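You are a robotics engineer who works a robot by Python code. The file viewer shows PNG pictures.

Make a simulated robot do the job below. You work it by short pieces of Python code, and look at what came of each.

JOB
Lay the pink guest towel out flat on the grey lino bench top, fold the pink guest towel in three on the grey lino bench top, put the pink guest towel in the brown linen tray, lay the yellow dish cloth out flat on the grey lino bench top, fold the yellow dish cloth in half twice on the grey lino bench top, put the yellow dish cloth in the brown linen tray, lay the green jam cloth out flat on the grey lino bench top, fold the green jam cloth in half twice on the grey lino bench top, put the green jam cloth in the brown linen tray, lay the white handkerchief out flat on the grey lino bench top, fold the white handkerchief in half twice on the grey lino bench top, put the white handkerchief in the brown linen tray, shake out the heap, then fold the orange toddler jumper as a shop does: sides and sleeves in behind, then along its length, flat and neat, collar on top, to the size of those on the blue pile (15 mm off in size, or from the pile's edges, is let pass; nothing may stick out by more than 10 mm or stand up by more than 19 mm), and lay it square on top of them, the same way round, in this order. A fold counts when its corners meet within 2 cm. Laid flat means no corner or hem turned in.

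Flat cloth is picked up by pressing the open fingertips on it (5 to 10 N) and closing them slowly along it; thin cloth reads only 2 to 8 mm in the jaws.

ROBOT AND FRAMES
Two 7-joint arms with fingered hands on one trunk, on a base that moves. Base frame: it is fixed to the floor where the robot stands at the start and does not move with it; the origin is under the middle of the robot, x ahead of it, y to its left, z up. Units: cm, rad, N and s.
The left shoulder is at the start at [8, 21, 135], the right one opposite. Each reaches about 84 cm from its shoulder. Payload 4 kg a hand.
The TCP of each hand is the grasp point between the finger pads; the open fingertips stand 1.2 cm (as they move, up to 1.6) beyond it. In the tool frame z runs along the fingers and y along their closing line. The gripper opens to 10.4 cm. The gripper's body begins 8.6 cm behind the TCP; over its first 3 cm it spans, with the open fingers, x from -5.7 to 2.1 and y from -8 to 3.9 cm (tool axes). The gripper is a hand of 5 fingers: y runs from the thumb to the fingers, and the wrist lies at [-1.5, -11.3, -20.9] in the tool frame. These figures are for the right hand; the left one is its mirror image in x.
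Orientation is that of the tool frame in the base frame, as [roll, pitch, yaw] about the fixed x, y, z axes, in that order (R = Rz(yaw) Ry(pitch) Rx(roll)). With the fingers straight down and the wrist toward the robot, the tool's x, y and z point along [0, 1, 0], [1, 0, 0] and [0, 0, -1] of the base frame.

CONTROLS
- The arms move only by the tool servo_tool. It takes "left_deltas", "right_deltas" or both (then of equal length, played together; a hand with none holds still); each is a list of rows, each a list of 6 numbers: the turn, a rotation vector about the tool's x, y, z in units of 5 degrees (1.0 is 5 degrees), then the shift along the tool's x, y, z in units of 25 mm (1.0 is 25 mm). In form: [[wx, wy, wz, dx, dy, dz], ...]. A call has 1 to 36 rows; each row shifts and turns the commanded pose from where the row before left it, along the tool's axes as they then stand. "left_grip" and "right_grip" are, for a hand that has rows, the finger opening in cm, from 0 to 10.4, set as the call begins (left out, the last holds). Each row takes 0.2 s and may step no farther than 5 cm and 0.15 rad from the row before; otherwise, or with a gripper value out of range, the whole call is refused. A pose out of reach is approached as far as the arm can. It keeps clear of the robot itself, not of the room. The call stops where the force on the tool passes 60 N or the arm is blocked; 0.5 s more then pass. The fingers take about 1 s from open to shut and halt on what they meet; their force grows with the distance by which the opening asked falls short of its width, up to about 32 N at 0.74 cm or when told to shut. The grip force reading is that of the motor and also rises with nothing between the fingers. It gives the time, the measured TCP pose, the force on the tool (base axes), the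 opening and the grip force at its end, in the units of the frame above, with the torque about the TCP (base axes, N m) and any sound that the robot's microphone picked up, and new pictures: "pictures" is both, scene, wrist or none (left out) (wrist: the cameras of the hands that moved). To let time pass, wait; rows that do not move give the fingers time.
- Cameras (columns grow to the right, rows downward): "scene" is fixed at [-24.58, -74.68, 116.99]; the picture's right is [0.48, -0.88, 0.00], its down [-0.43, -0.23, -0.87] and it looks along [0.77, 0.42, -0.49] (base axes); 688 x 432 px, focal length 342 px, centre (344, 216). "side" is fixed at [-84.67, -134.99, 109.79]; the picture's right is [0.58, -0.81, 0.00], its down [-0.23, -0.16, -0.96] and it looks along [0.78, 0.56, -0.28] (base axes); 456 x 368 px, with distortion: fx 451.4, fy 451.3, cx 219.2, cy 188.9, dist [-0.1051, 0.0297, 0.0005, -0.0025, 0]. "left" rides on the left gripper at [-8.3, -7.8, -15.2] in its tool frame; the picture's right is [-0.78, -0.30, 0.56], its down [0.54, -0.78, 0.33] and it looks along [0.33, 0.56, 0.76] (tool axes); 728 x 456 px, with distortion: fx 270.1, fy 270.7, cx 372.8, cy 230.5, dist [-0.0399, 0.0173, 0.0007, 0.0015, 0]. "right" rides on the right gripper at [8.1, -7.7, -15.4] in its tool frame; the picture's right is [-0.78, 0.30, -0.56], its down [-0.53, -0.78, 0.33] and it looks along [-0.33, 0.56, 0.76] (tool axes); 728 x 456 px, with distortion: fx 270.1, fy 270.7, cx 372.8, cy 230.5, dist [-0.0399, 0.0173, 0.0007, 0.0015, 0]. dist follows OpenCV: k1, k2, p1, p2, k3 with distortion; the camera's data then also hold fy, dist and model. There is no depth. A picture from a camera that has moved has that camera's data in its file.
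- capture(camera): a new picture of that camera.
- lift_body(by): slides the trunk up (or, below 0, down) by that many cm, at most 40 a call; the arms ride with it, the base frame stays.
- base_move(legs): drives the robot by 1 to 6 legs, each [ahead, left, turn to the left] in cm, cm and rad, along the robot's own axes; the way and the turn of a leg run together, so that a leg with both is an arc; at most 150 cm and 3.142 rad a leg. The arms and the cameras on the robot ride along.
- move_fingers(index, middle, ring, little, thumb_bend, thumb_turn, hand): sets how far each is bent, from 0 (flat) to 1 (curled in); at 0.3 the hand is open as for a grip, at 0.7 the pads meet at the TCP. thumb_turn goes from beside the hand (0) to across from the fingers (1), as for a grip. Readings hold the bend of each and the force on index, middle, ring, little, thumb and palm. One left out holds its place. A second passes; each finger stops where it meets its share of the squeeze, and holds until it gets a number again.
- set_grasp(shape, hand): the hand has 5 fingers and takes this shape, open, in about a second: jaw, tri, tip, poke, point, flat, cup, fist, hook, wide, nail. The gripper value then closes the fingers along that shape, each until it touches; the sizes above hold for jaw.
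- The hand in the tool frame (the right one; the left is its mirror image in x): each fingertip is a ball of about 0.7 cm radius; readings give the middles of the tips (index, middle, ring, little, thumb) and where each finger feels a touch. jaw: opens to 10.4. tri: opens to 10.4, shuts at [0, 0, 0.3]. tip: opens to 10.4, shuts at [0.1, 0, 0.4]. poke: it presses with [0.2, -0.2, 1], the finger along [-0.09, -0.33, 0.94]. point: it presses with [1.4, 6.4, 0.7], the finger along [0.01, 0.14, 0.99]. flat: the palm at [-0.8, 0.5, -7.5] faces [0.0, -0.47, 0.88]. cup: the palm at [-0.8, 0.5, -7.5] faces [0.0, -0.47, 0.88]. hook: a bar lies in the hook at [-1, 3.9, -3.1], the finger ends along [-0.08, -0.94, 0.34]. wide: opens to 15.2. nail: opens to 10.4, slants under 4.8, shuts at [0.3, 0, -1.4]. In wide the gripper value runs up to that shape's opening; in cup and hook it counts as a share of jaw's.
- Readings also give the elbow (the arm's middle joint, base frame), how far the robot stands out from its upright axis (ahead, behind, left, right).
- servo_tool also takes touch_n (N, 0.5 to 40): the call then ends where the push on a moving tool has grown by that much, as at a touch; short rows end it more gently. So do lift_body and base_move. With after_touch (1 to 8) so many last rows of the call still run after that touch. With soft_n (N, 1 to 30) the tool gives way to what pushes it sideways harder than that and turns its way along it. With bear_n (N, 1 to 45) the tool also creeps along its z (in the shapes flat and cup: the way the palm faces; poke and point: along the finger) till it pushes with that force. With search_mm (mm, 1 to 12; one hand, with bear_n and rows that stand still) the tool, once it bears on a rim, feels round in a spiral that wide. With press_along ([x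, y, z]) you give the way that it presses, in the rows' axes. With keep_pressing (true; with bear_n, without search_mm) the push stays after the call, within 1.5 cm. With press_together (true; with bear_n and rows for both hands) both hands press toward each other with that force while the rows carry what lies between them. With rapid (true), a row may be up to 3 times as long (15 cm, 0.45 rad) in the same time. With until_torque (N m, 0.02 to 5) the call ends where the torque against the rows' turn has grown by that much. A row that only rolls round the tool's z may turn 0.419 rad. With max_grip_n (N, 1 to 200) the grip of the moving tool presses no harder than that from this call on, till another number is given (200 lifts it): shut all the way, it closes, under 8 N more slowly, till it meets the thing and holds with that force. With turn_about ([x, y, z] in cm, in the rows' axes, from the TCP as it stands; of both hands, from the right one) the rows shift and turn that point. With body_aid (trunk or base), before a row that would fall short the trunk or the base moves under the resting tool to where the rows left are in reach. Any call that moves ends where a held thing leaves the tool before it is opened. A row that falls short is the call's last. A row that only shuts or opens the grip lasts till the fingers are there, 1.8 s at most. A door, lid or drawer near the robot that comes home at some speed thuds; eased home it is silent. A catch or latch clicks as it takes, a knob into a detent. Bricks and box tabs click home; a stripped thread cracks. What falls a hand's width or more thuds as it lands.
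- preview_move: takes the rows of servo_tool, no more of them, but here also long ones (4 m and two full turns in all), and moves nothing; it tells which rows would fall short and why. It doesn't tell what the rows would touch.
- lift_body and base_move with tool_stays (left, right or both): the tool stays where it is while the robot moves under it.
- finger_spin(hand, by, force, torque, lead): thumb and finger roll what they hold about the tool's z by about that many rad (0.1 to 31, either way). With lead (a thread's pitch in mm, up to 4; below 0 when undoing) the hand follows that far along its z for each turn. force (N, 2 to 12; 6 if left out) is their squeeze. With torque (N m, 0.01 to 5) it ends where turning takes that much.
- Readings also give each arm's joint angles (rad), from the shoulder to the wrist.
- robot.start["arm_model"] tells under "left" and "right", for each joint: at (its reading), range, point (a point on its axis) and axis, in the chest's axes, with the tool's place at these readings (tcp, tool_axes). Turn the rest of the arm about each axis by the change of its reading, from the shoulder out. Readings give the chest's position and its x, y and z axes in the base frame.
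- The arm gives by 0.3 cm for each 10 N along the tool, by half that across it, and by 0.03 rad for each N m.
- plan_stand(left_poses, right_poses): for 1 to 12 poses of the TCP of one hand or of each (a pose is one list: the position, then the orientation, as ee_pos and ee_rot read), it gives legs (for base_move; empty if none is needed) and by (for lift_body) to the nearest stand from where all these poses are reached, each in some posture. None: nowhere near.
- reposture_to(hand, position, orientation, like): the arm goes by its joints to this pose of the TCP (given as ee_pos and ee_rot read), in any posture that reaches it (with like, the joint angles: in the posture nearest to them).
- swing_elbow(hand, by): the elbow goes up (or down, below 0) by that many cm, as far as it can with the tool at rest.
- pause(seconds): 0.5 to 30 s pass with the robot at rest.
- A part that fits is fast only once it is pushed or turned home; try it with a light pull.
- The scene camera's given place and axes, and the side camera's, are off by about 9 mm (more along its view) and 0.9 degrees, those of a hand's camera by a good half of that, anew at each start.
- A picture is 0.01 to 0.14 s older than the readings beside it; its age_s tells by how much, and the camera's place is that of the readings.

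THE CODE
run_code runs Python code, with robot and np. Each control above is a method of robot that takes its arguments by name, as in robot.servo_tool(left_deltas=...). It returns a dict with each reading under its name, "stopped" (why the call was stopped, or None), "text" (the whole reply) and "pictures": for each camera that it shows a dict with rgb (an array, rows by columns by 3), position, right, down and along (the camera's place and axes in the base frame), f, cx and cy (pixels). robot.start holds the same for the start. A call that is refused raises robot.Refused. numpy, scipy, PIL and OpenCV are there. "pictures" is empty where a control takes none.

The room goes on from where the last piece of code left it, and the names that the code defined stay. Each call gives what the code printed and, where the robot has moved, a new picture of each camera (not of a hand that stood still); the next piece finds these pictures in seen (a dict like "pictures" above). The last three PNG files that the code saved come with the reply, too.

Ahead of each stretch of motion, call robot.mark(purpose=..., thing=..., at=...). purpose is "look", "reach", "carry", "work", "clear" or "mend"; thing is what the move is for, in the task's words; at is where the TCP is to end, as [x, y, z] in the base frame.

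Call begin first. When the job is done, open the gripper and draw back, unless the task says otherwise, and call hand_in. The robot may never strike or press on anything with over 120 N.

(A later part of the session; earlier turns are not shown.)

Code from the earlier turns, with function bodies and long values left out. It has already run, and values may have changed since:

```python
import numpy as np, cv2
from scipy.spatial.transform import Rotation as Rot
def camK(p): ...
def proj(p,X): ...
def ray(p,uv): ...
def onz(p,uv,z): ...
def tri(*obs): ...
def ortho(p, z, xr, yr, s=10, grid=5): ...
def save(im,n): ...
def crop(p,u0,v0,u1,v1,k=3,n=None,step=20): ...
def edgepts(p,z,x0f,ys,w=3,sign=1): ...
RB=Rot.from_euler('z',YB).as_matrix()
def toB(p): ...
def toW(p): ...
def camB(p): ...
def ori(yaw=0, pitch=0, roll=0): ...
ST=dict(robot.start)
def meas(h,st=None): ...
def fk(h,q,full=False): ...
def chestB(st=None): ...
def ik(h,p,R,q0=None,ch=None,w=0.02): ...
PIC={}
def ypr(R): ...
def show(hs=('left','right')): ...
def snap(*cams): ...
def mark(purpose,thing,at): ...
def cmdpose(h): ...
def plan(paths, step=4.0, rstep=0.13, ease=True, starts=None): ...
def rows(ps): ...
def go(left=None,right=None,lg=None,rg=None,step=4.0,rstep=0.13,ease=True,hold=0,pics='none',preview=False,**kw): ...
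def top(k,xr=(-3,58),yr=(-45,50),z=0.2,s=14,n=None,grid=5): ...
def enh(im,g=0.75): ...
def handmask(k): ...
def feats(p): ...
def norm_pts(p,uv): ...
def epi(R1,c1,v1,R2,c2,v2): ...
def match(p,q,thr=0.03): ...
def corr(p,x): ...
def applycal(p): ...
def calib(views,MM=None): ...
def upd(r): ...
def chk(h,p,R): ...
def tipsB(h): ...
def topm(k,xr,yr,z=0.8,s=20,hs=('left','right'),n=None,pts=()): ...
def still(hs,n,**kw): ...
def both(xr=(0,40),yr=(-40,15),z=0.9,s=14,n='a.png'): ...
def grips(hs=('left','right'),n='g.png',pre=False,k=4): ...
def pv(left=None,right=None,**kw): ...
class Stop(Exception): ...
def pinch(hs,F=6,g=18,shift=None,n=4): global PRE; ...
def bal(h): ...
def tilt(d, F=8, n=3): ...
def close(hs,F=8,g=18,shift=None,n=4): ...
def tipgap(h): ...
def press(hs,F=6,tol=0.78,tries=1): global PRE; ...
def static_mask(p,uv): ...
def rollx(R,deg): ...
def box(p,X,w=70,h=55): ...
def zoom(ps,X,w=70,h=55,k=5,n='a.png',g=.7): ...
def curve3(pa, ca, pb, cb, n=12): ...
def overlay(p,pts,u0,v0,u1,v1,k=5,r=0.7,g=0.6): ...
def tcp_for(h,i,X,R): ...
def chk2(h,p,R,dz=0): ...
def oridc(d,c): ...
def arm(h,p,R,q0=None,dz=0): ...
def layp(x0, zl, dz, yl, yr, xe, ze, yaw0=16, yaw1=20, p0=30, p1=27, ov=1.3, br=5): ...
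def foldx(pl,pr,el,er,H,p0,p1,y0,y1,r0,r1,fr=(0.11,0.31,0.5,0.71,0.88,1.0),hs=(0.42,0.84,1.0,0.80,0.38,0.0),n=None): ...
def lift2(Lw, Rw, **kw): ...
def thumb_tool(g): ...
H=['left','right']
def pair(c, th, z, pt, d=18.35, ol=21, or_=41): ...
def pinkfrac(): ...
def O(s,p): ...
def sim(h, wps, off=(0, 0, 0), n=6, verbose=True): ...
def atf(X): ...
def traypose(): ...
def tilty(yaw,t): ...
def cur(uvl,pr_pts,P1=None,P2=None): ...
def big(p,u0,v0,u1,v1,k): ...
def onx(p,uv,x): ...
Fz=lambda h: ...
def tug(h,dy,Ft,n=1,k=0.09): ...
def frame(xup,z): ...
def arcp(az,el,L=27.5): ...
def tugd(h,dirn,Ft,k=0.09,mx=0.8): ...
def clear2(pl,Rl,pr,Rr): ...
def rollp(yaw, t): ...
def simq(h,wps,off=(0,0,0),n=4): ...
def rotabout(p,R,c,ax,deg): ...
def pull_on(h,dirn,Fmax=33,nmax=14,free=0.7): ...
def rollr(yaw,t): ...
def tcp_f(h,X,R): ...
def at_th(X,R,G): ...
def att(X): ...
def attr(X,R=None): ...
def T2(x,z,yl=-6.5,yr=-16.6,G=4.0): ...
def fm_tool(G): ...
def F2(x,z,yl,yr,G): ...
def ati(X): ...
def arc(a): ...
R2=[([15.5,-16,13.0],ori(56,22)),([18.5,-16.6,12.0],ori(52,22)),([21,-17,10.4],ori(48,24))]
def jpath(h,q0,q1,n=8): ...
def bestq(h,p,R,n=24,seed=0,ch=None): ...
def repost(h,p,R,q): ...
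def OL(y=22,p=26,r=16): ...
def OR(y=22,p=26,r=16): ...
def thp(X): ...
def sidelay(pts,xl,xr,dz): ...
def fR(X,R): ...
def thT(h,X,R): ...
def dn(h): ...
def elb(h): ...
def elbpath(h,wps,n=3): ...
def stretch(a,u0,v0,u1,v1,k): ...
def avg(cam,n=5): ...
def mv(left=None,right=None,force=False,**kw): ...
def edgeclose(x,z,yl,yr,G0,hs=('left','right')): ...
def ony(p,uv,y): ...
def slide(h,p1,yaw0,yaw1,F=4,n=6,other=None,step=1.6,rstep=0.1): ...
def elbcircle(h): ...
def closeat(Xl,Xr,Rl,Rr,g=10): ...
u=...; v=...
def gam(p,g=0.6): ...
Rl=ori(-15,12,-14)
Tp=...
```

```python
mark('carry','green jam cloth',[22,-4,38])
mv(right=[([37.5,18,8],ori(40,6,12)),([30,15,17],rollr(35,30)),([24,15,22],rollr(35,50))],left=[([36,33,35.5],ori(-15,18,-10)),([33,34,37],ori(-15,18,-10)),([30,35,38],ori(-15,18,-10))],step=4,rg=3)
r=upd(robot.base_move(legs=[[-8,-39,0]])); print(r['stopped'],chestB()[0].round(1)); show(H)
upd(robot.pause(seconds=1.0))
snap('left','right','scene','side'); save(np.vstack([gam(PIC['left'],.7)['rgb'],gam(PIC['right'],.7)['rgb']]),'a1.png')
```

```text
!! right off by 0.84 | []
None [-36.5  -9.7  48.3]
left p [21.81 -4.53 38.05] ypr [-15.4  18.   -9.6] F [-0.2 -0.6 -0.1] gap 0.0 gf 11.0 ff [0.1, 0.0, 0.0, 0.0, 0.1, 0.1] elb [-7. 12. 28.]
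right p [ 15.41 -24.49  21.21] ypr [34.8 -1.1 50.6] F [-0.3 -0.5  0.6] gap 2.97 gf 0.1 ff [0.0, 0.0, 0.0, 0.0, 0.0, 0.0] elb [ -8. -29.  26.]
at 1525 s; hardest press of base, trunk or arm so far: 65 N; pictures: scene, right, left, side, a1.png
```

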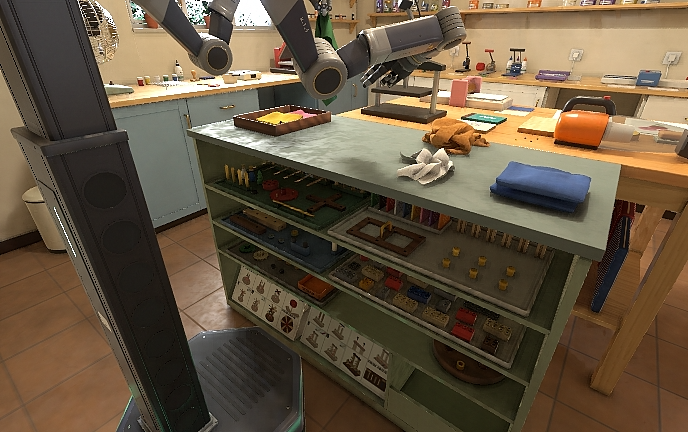

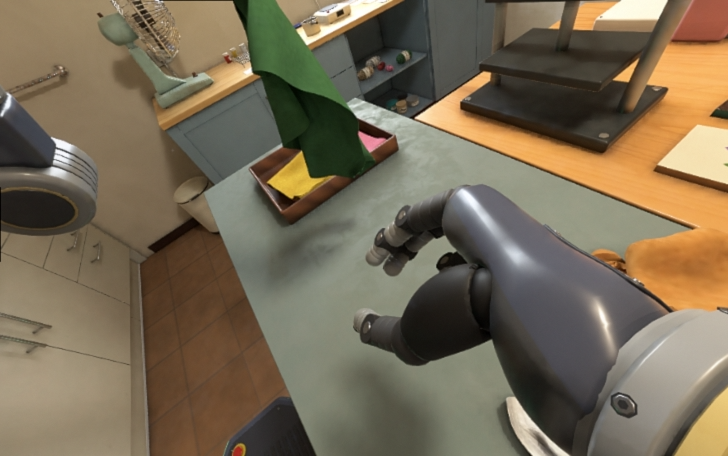

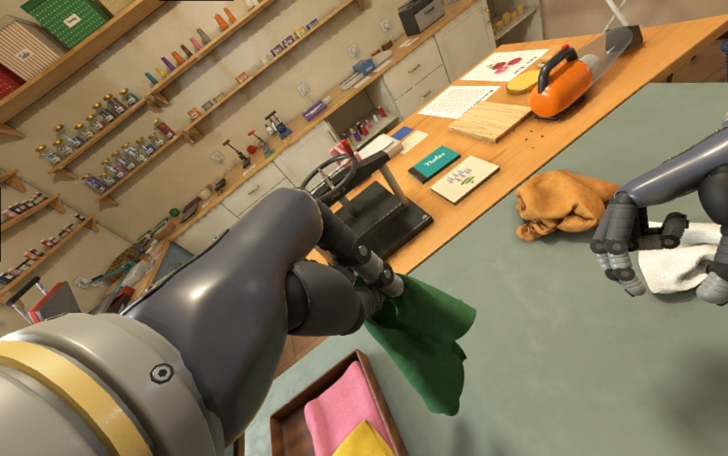

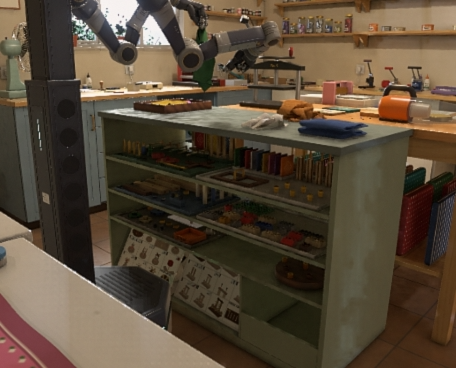

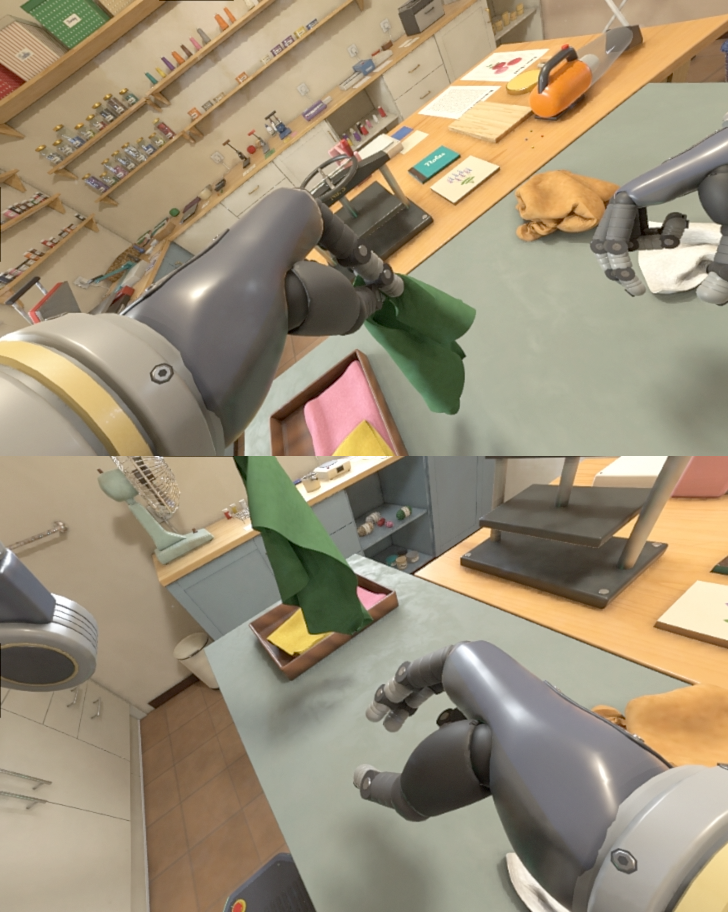

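```python
avg('left',4);avg('right',4); L_,R_=PIC['left'],PIC['right']
save(np.hstack([crop(gam(L_,.5),345,240,495,430,6,step=10),crop(gam(R_,.5),225,0,385,190,6,step=10)]),'a1.png')
avg('scene',4); avg('side',4)
save(np.hstack([crop(gam(PIC['scene'],.5),295,0,365,115,9,step=10),crop(gam(PIC['side'],.5),170,0,240,115,9,step=10)]),'b1.png')
```

```text
at 1525 s; hardest press of base, trunk or arm so far: 65 N; pictures: a1.png, b1.png
```

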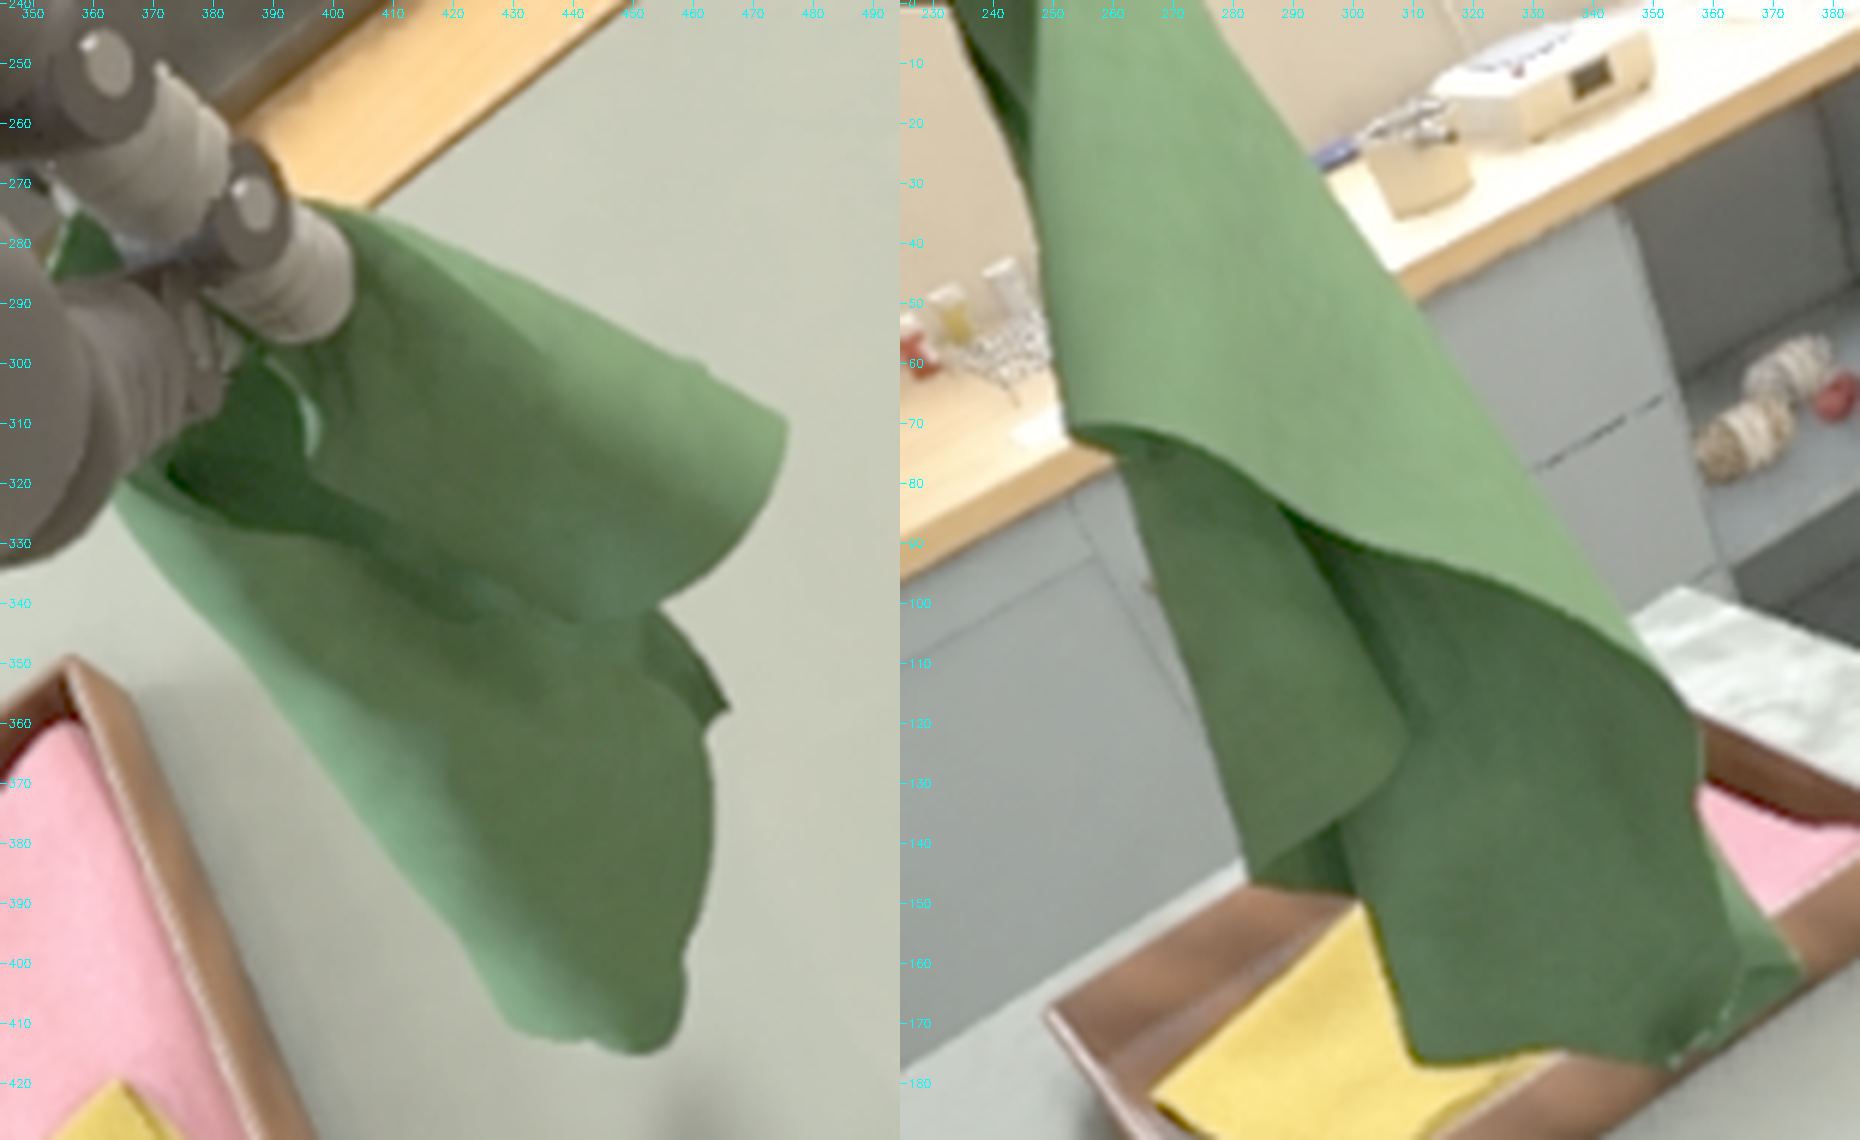

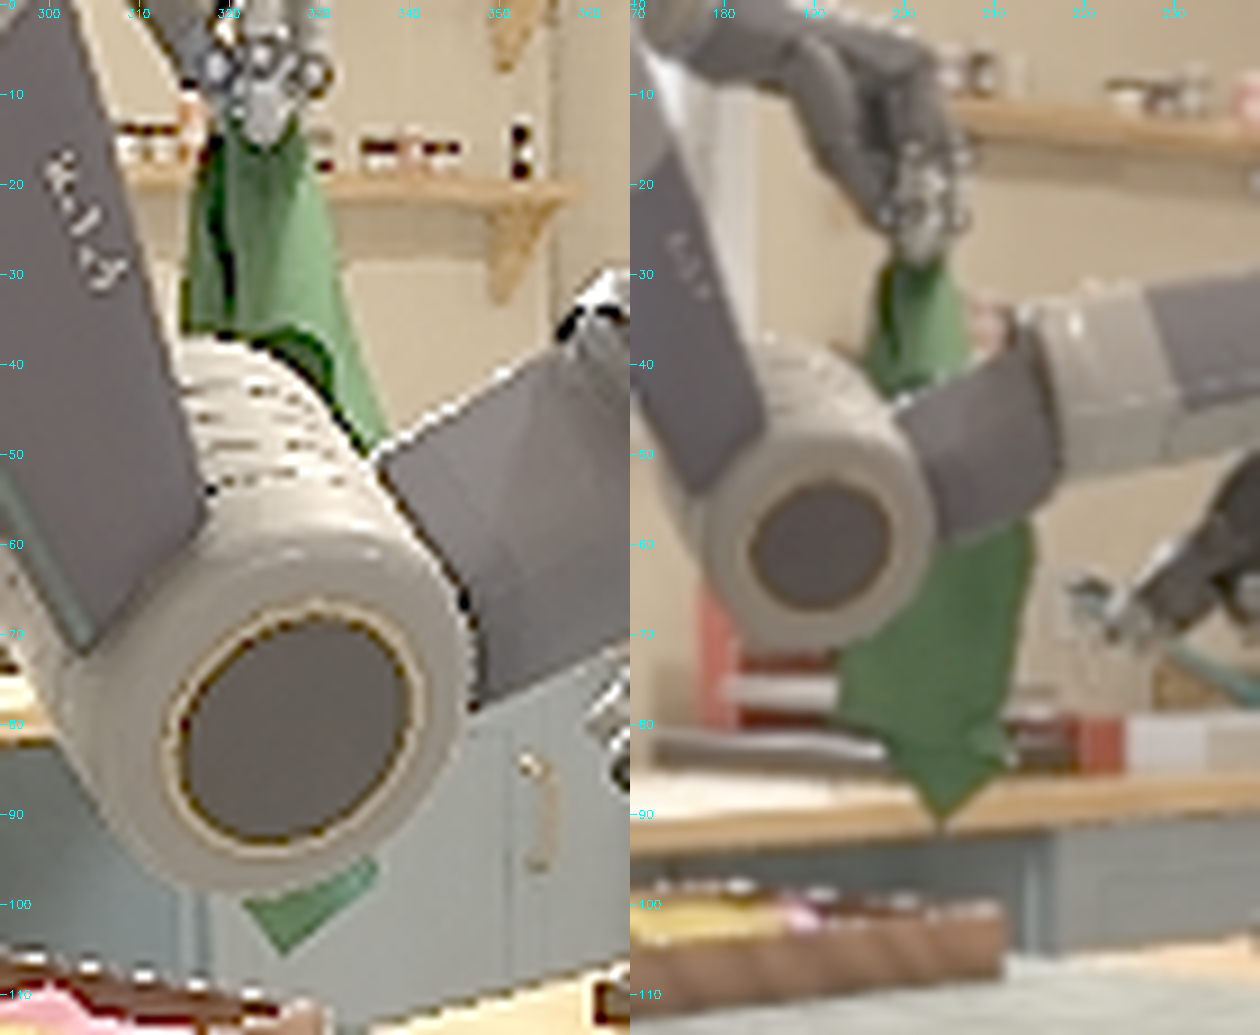

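```python
S_,D_=PIC['scene'],PIC['side']
def T_(n,*obs): X,e=tri(*obs); print(n,X.round(1),e); return X
T_('low',(S_,(326,105.5)),(D_,(204,91.5)),(R_,(375,161)))
T_('low2',(S_,(326,105.5)),(D_,(204,91.5)),(R_,(353,177)))
T_('a',(L_,(466,358)),(R_,(375,161))); T_('b',(L_,(466,358)),(R_,(353,177)))
T_('c',(L_,(452,415)),(R_,(312,177))); T_('d',(L_,(452,415)),(R_,(283,147))); T_('e',(L_,(430,411)),(R_,(283,147)))
T_('f',(L_,(443,343)),(R_,(253,72))); T_('g',(L_,(397,318)),(R_,(253,72)));T_('h',(L_,(475,310)),(R_,(290,83)))
T_('i',(D_,(211,84)),(R_,(353,177))); T_('j',(D_,(193,79)),(R_,(283,147))); T_('k',(D_,(193,79)),(R_,(312,177)))
print(L_['position'] if 'position' in L_ else L_.keys(), ray(L_,(400,300))[0], ray(R_,(400,300))[0])
```

```text
low [32.5  4.5  7.8] [0.11, 0.44, 0.36]
low2 [27.   0.5  9.2] [0.48, 0.91, 1.37]
a [25.8 -5.8 15.3] [1.68, 1.68]
b [23.8 -5.5 15.4] [0.11, 0.11]
c [20.  -0.1 15.5] [0.07, 0.07]
d [18.2 -1.2 22. ] [0.16, 0.16]
e [19.1  0.6 21.4] [0.53, 0.53]
f [19.1 -5.  31.3] [0.2, 0.2]
g [20.8 -3.2 32. ] [1.96, 1.96]
h [20.4 -8.7 30.1] [0.04, 0.04]
i [25.4 -4.6 13. ] [1.62, 1.62]
j [20.6  2.6 16.9] [3.32, 3.32]
k [20.3  0.  14.8] [0.61, 0.61]
[ 8.84496719 -5.94342883 51.91486862] [ 8.84496719 -5.94342883 51.91486862] [ 13.10139974 -33.39181059  37.59484658]
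at 1525 s; hardest press of base, trunk or arm so far: 65 N; pictures: none, as the robot has not moved
```

```python
for t in (60,70,80,90):
    R=rollr(35,t); X=np.array([23.3,-4.7,16.5]); print(t,simq('right',[(X-R[:,2]*8,R),(X,R)]))
Rr=rollr(35,72); X=np.array([23.3,-4.7,16.5])
mark('reach','green jam cloth',X)
mv(right=[(X-Rr[:,2]*9,Rr)],rg=3.2,hold=2)
avg('left',3);avg('right',3); L2,R2=PIC['left'],PIC['right']
u,v=[int(a) for a in proj(R2,X)]; print(u,v)
save(crop(gam(R2,.5),u-110,max(v-130,0),u+90,max(v-130,0)+210,6,step=10),'a1.png')
```

```text
60 (0.4, np.float64(0.0), array([ -5., -24.,  32.]), array([-0.21,  1.03,  0.74,  0.37,  0.55, -1.42, -0.55]))
70 (2.5, np.float64(0.0), array([ -2., -27.,  35.]), array([-0.07,  1.12,  1.46,  0.03, -0.08, -1.36, -0.63]))
80 (4.6, np.float64(0.0), array([ -2., -27.,  35.]), array([-0.06,  1.08,  2.05,  0.03, -0.55, -1.41, -0.6 ]))
90 (6.5, np.float64(0.0), array([ -2., -28.,  34.]), array([-0.05,  1.04,  2.29,  0.03, -0.67, -1.46, -0.56]))
PREVIEW: right hand would fall short: row 4, 5, 6 (row 4: joint 4 at its end (1 is at the shoulder); short by 0.4 cm and 0.017 rad; the last pose is in reach with the trunk moved by -20.0 cm; with body_aid the robot looks for a place from which the rows are in reach)
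Traceback (most recent call last):
  File "code516", line 5, in <module>
    mv(right=[(X-Rr[:,2]*9,Rr)],rg=3.2,hold=2)
    ~~^^^^^^^^^^^^^^^^^^^^^^^^^^^^^^^^^^^^^^^^
  File "code452", line 6, in mv
    if not pv(left,right,**kw): raise Stop('out of reach')
                                ^^^^^^^^^^^^^^^^^^^^^^^^^^
Stop: out of reach
at 1525 s; hardest press of base, trunk or arm so far: 65 N; pictures: scene, side
```

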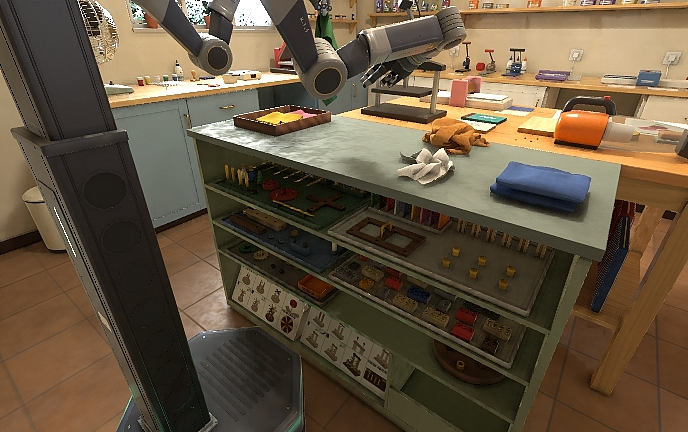

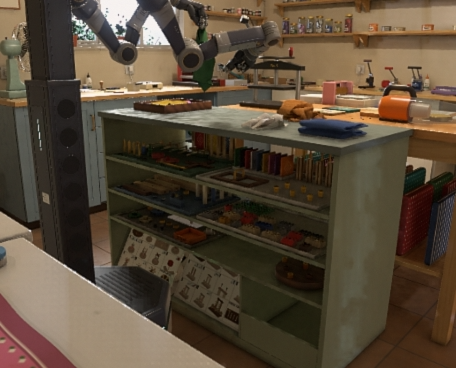

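```python
pl,Rl=cmdpose('left'); D=np.array([-12,0,6.]); X=np.array([23.3,-4.7,16.5])+D; Rr=rollr(35,75)
print(simq('left',[(pl+D,Rl)]),simq('right',[(X-Rr[:,2]*9,Rr),(X,Rr)]))
mark('reach','green jam cloth',X)
mv(left=[(pl+D,Rl)],right=[(X-Rr[:,2]*9,Rr)],rg=3.2,step=2,hold=6)
avg('left',3);avg('right',3); L2,R2=PIC['left'],PIC['right']
u,v=[int(a) for a in proj(R2,X)]; print(u,v)
save(crop(gam(R2,.5),u-110,max(v-130,0),u+90,max(v-130,0)+210,6,step=10),'a1.png')
```

```text
(0.0, np.float64(0.0), array([-4., 13., 31.]), array([ 0.04,  1.01, -0.33,  2.09,  0.44, -2.01,  0.47])) (0.0, np.float64(0.02), array([-15., -20.,  24.]), array([-0.57,  0.65,  0.91,  1.17,  0.87, -1.77, -0.17]))
325 303
at 1529 s; hardest press of base, trunk or arm so far: 65 N; pictures: scene, right, left, side, a1.png
```

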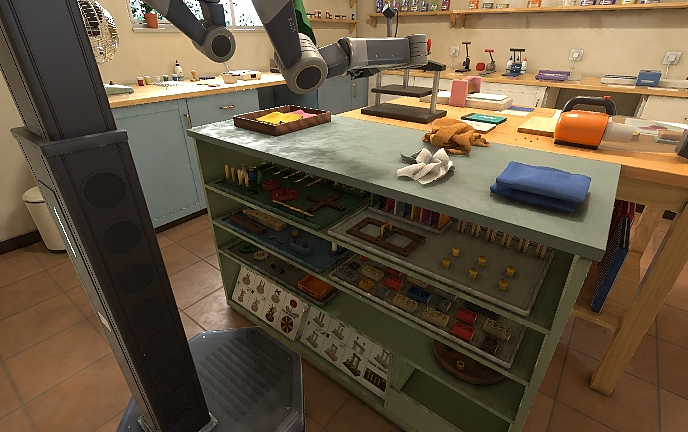

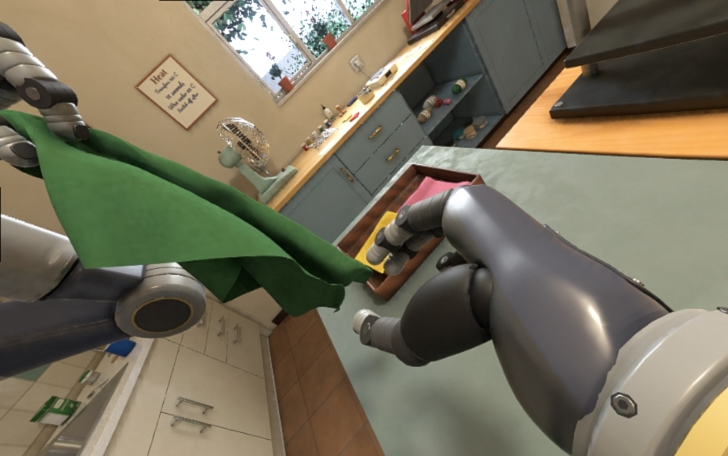

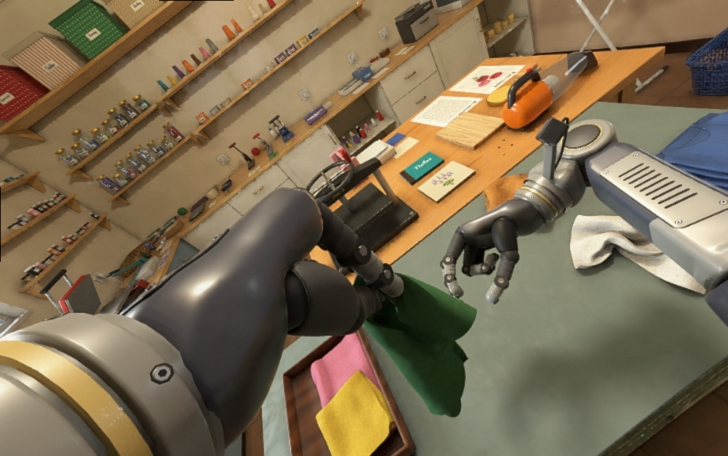

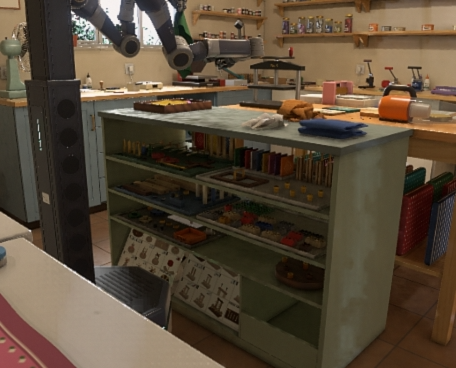

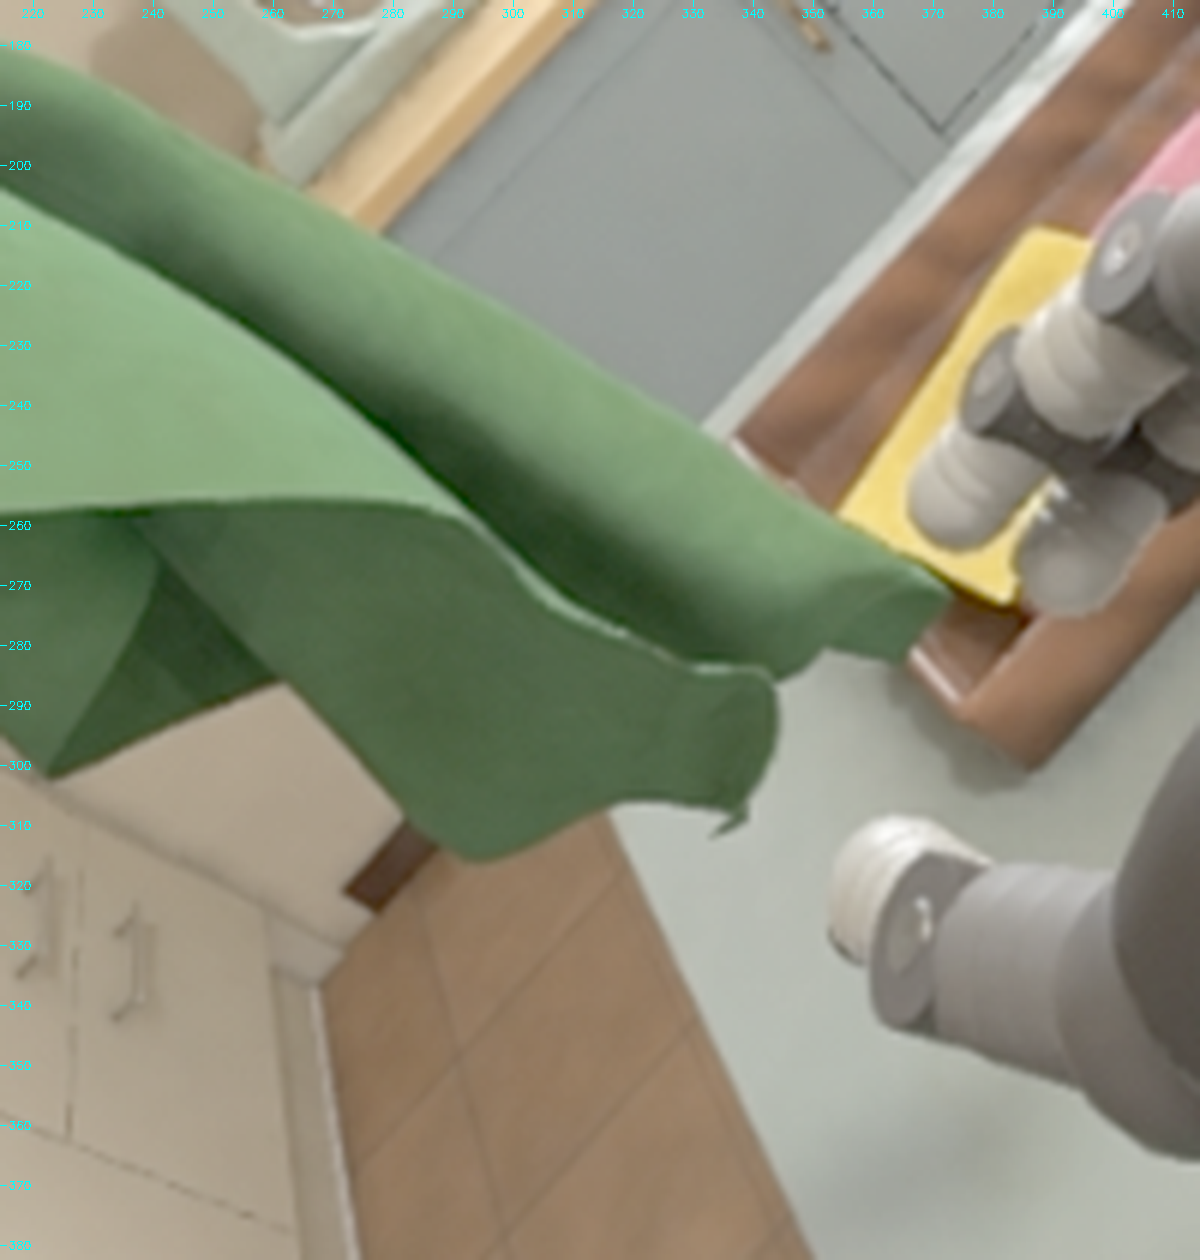

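```python
def shifted(p,D): return dict(p,position=(np.array(p['position'])+RB@np.array(D)).tolist())
Ra=shifted(R_,meas('left')[0]-np.array([21.81,-4.53,38.05])); print(ray(Ra,(1,1))[0])
T_('F2tip',(R2,(334,311.5)),(L2,(466,358))); T_('F2tip',(R2,(338,309)),(Ra,(353,177)))
T_('F2b',(R2,(343,286)),(Ra,(365,160))); T_('c',(R2,(295,316)),(Ra,(312,177))); T_('m',(R2,(318,306)),(Ra,(335,175)))
T_('N2',(R2,(372,272)),(Ra,(375,161))); T_('N1',(R2,(223,302)),(Ra,(283,147))); T_('F1',(R2,(84,268)),(Ra,(253,72)))
print(curve3(R2,[(270,256),(290,258),(305,271),(328,283),(342,284),(344,295),(338,308)],Ra,[(330,99),(348,110),(358,122),(357,133),(362,150),(365,160),(360,171),(353,177)],10).round(1))
save(crop(gam(L2,.5),420,320,490,400,12,step=10),'a1.png')
```

```text
[  1.255239   -31.34602566  43.38484658]
F2tip [11.6 -5.6 21.9] [0.18, 0.18]
F2tip [11.6 -4.4 21.3] [0.5, 0.5]
F2b [13.8 -4.9 22.9] [0.42, 0.42]
c [ 7.5 -0.9 22.4] [0.58, 0.58]
m [10.1 -2.2 21.8] [0.4, 0.4]
N2 [16.4 -2.5 19.8] [0.54, 0.54]
N1 [ 5.9 -2.6 29.4] [0.11, 0.11]
F1 [ 6.2 -7.3 38.1] [0.08, 0.08]
[[12.8 -7.7 30.7]
 [13.1 -7.5 29.9]
 [13.2 -6.7 28.7]
 [13.1 -6.4 27.7]
 [13.1 -6.3 26.5]
 [13.2 -6.  25.3]
 [13.4 -5.5 23.9]
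 [13.4 -3.4 21.4]
 [12.3 -2.4 20. ]
 [11.6 -4.4 21.3]]
at 1529 s; hardest press of base, trunk or arm so far: 65 N; pictures: a1.png
```

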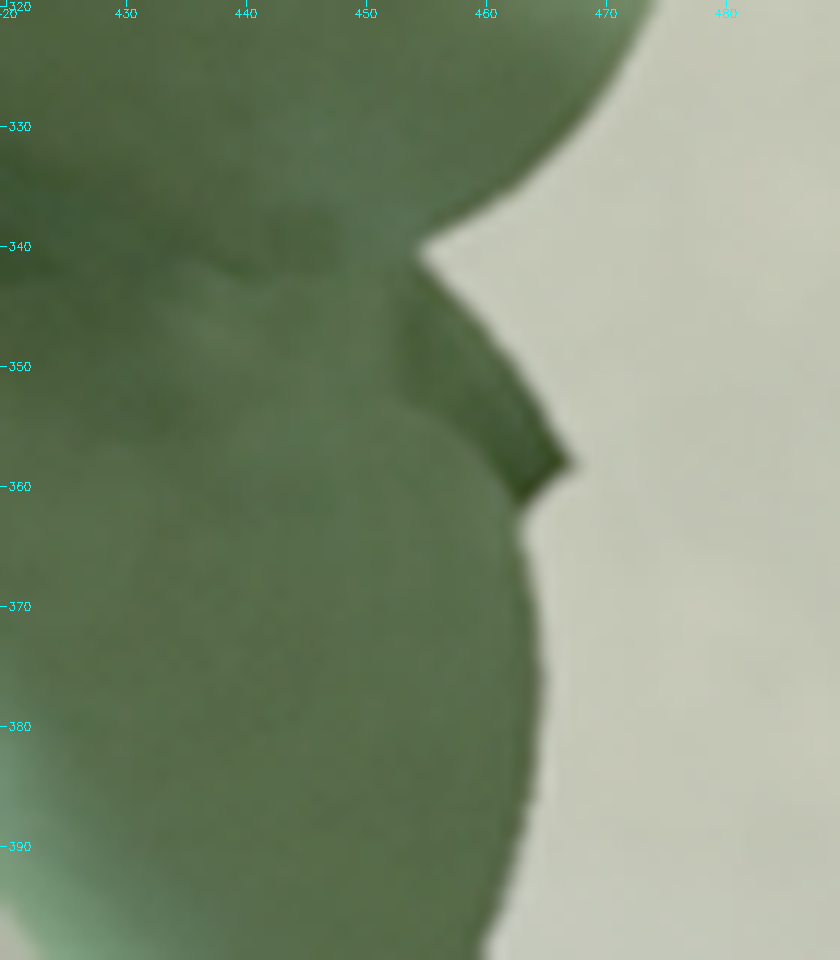

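```python
pl,Rl=cmdpose('left'); F1=np.array([6.2,-7.3,38.1])
for dy in (35,45,55):
    Q=Rot.from_euler('z',dy,degrees=True).as_matrix(); p2=pl+[3,2,-1]; F=p2+Q@(F1-pl); bis=Q@np.array([0.96,0.27,0.06]); X=F+1.6*bis
    for ry in (-20,-5,10):
        Rr=rollr(ry,75); print(dy,ry,X.round(1),round(np.degrees(np.arctan2(bis[1],bis[0]))),simq('left',[(p2,Q@Rl)],(0,0,9))[:3],simq('right',[(X-Rr[:,2]*7,Rr),(X,Rr)],(0,0,9))[:3],round(clear2(p2,Q@Rl,X,Rr)[0],1))
```

```text
35 -20 [12.6 -5.6 37.2] 51 (0.0, np.float64(0.09), array([-11.,  12.,  33.])) (0.0, np.float64(0.33), array([-30., -30.,  27.])) 1.7
35 -5 [12.6 -5.6 37.2] 51 (0.0, np.float64(0.09), array([-11.,  12.,  33.])) (0.0, np.float64(0.28), array([-27., -24.,  28.])) 3.0
35 10 [12.6 -5.6 37.2] 51 (0.0, np.float64(0.09), array([-11.,  12.,  33.])) (0.0, np.float64(0.24), array([-22., -20.,  30.])) 3.0
45 -20 [13.2 -5.5 37.2] 61 (0.0, np.float64(0.02), array([-11.,   8.,  33.])) (0.0, np.float64(0.33), array([-30., -30.,  27.])) 1.5
45 -5 [13.2 -5.5 37.2] 61 (0.0, np.float64(0.02), array([-11.,   8.,  33.])) (0.0, np.float64(0.28), array([-27., -23.,  28.])) 2.0
45 10 [13.2 -5.5 37.2] 61 (0.0, np.float64(0.02), array([-11.,   8.,  33.])) (0.0, np.float64(0.24), array([-21., -19.,  30.])) 3.0
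55 -20 [13.8 -5.4 37.2] 71 (0.0, np.float64(0.0), array([-12.,   4.,  33.])) (0.0, np.float64(0.33), array([-29., -29.,  27.])) 2.0
55 -5 [13.8 -5.4 37.2] 71 (0.0, np.float64(0.0), array([-12.,   4.,  33.])) (0.0, np.float64(0.28), array([-26., -22.,  29.])) 1.5
55 10 [13.8 -5.4 37.2] 71 (0.0, np.float64(0.0), array([-12.,   4.,  33.])) (0.0, np.float64(0.24), array([-21., -19.,  31.])) 2.5
at 1529 s; hardest press of base, trunk or arm so far: 65 N; pictures: none, as the robot has not moved
```

```python
upd(robot.lift_body(by=9,tool_stays='both')); print(chestB()[0].round(1))
dy=38; Q=Rot.from_euler('z',dy,degrees=True).as_matrix(); p2=pl+[3,2,-1]; F=p2+Q@(F1-pl); bis=Q@np.array([0.96,0.27,0.06]); X=F+1.6*bis; Rr=rollr(-18,75)
mark('reach','green jam cloth',X)
mv(left=[(pl+[1.5,1,-0.5],Rot.from_euler('z',dy/2,degrees=True).as_matrix()@Rl),(p2,Q@Rl)],right=[([13,-15.5,31],rollr(10,75)),(X-Rr[:,2]*6.5,Rr)],step=2.5,rstep=0.09,hold=6)
avg('left',2);avg('right',2); L2,R2=PIC['left'],PIC['right']
save(np.vstack([gam(L2,.6)['rgb'],gam(R2,.6)['rgb']]),'a1.png'); print(F.round(1),proj(L2,F),proj(R2,F))
```

```text
[-36.5  -9.3  57.4]
[11.9 -6.9 37.1] [471.81232277 330.35319867] [349.83307557 305.39617859]
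at 1535 s; hardest press of base, trunk or arm so far: 65 N; pictures: scene, right, left, side, a1.png
```

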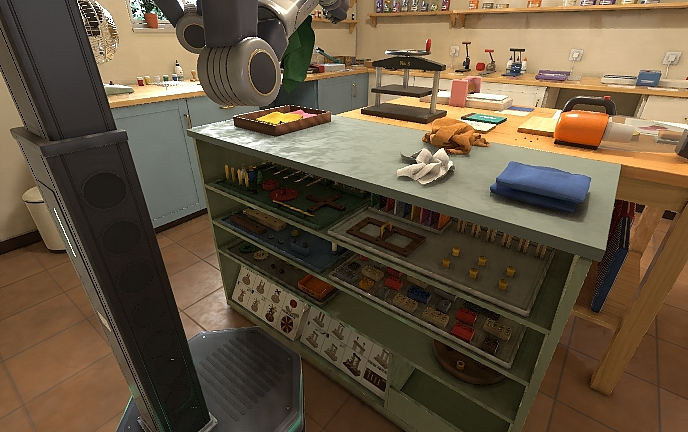

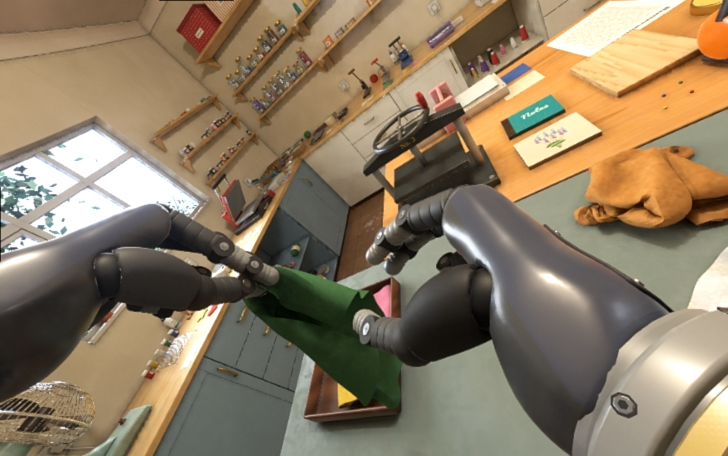

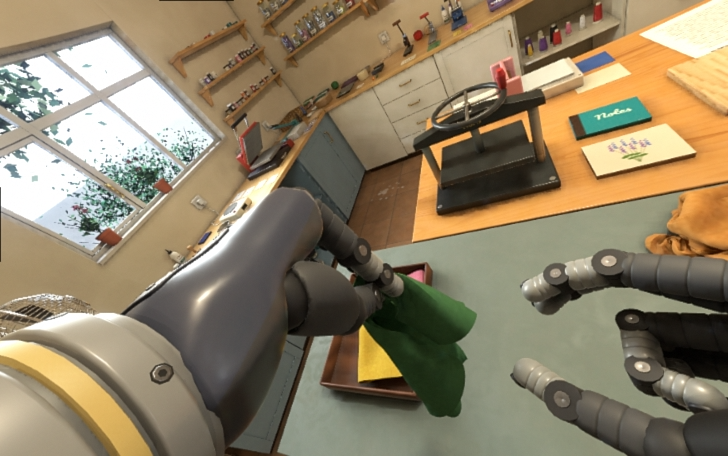

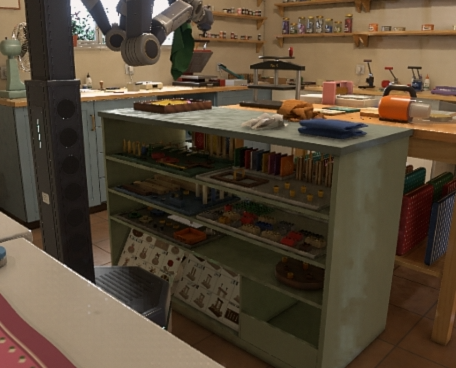

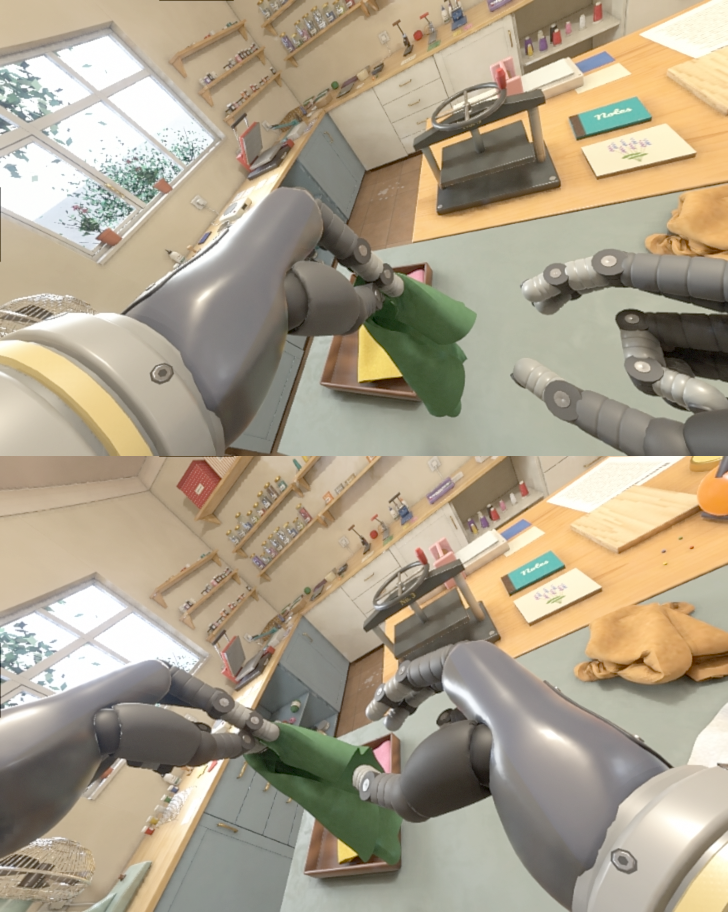

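```python
avg('left',5);avg('right',5); L2,R2=PIC['left'],PIC['right']
def genh(p,lo=10,hi=150):
    g=p['rgb'][...,1].astype(float); g=np.clip((g-lo)/(hi-lo),0,1)**0.7*255
    return dict(p,rgb=np.dstack([g,g,g]).astype(np.uint8))
save(np.hstack([crop(genh(L2,15,110),355,260,485,390,7,step=10),crop(genh(R2,15,110),245,250,385,380,7,step=10)]),'a1.png')
```

```text
at 1535 s; hardest press of base, trunk or arm so far: 65 N; pictures: a1.png
```

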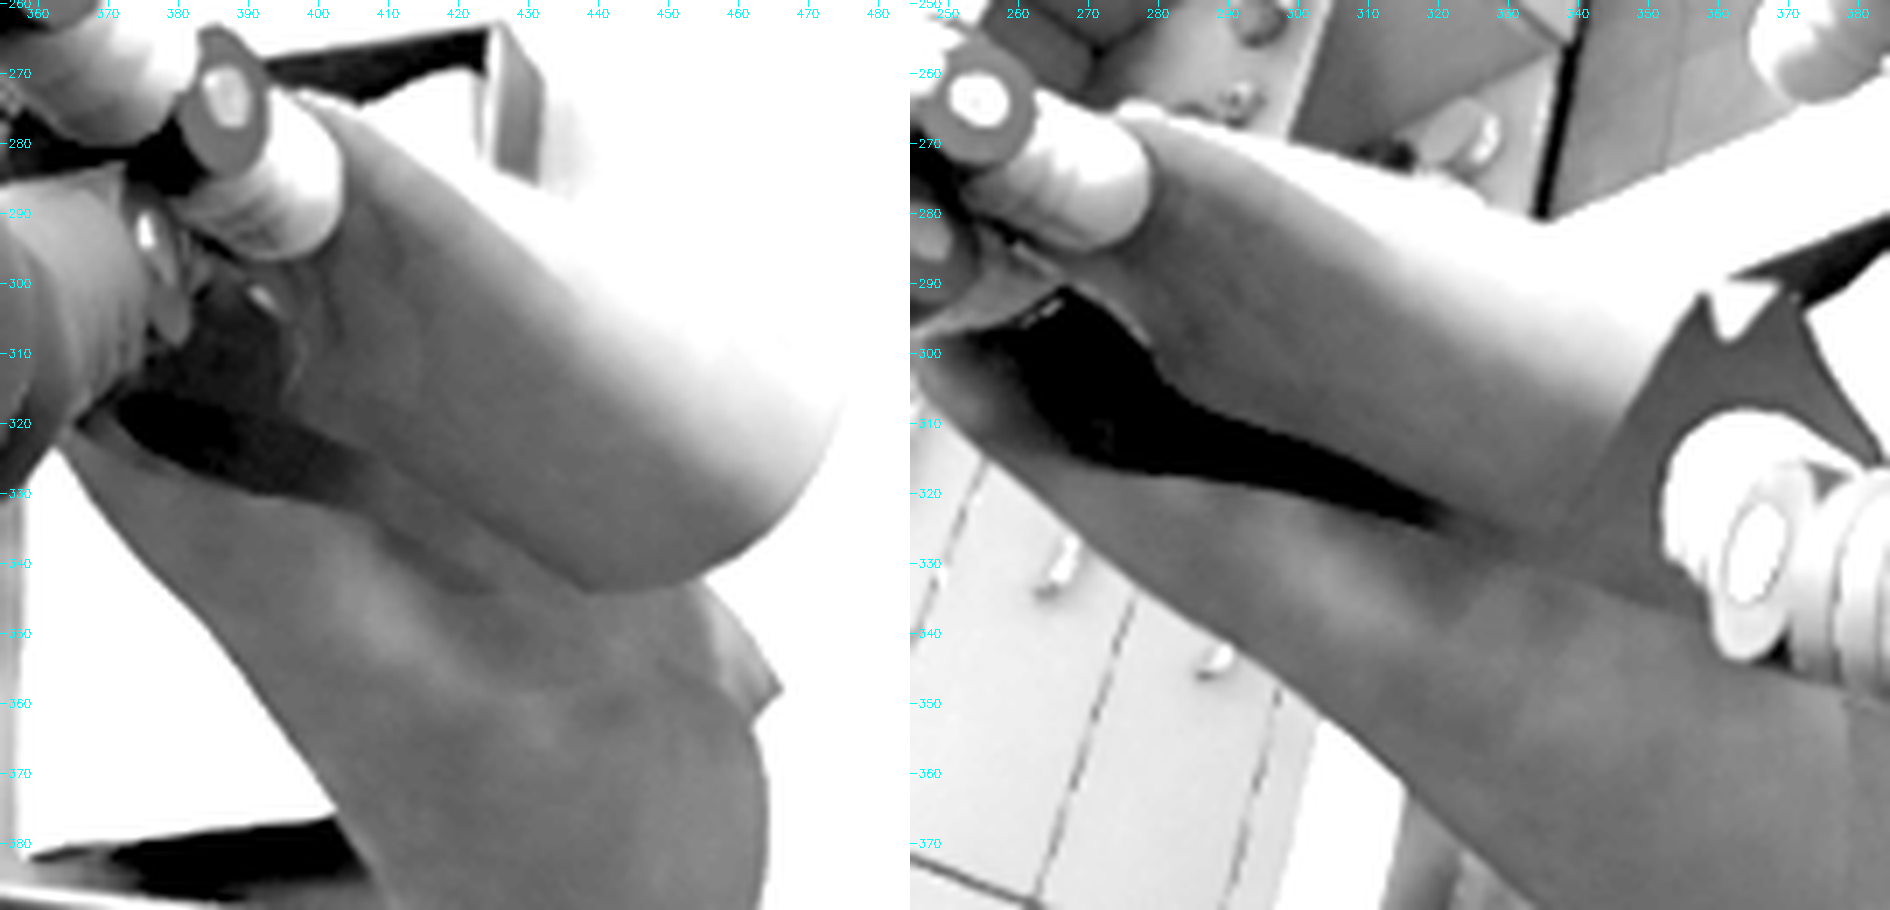

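```python
T_('F1',(L2,(438,344)),(R2,(337,330)))
print(curve3(L2,[(438,344),(450,343),(463,336),(472,324),(475,311)],R2,[(337,330),(343,315),(350,303),(358,291)],6).round(1))
print(curve3(L2,[(438,344),(420,333),(405,324),(397,316),(396,305)],R2,[(337,330),(320,321),(300,312),(284,306),(276,296)],5).round(1))
T_('F2',(L2,(466,358)),(R2,(371,291)))
print(tipsB('left').round(1)[[0,1,4]],meas('right')[0].round(1))
```

```text
F1 [11.6 -3.5 35. ] [0.1, 0.1]
[[11.7 -3.5 35. ]
 [11.4 -4.8 36. ]
 [11.5 -5.8 36.7]
 [11.9 -6.4 36.9]
 [12.6 -6.9 36.9]
 [13.6 -7.  36.5]]
[[10.8 -4.4 37.4]
 [11.6 -3.2 37. ]
 [12.2 -2.1 37.2]
 [11.3 -2.9 40.7]
 [11.8 -2.9 41.6]]
F2 [11.4 -7.5 36.8] [1.84, 1.84]
[[13.  -3.1 42.8]
 [14.  -1.  42.7]
 [12.7 -1.7 42.7]] [ 11.  -11.5  39. ]
at 1535 s; hardest press of base, trunk or arm so far: 65 N; pictures: none, as the robot has not moved
```

```python
Rr=rollr(-8,86)
w=[([10.6,-10,35.0],Rr),([11.3,-5.2,34.2],Rr),([11.4,-4.7,36.3],Rr)]
print(simq('right',w)[:3],clear2(*cmdpose('left'),*w[-1]))
mv(right=w,rg=2.0,step=1.5,hold=3)
snap('left','right'); save(np.hstack([crop(gam(PIC['left'],.5),355,260,505,410,6,step=10),crop(gam(PIC['right'],.5),290,210,440,360,6,step=10)]),'a1.png')
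```

```text
(0.0, np.float64(0.54), array([-31., -31.,  27.])) (np.float64(3.669693450521745), 0, 0)
at 1538 s; hardest press of base, trunk or arm so far: 65 N; pictures: scene, right, side, a1.png
```

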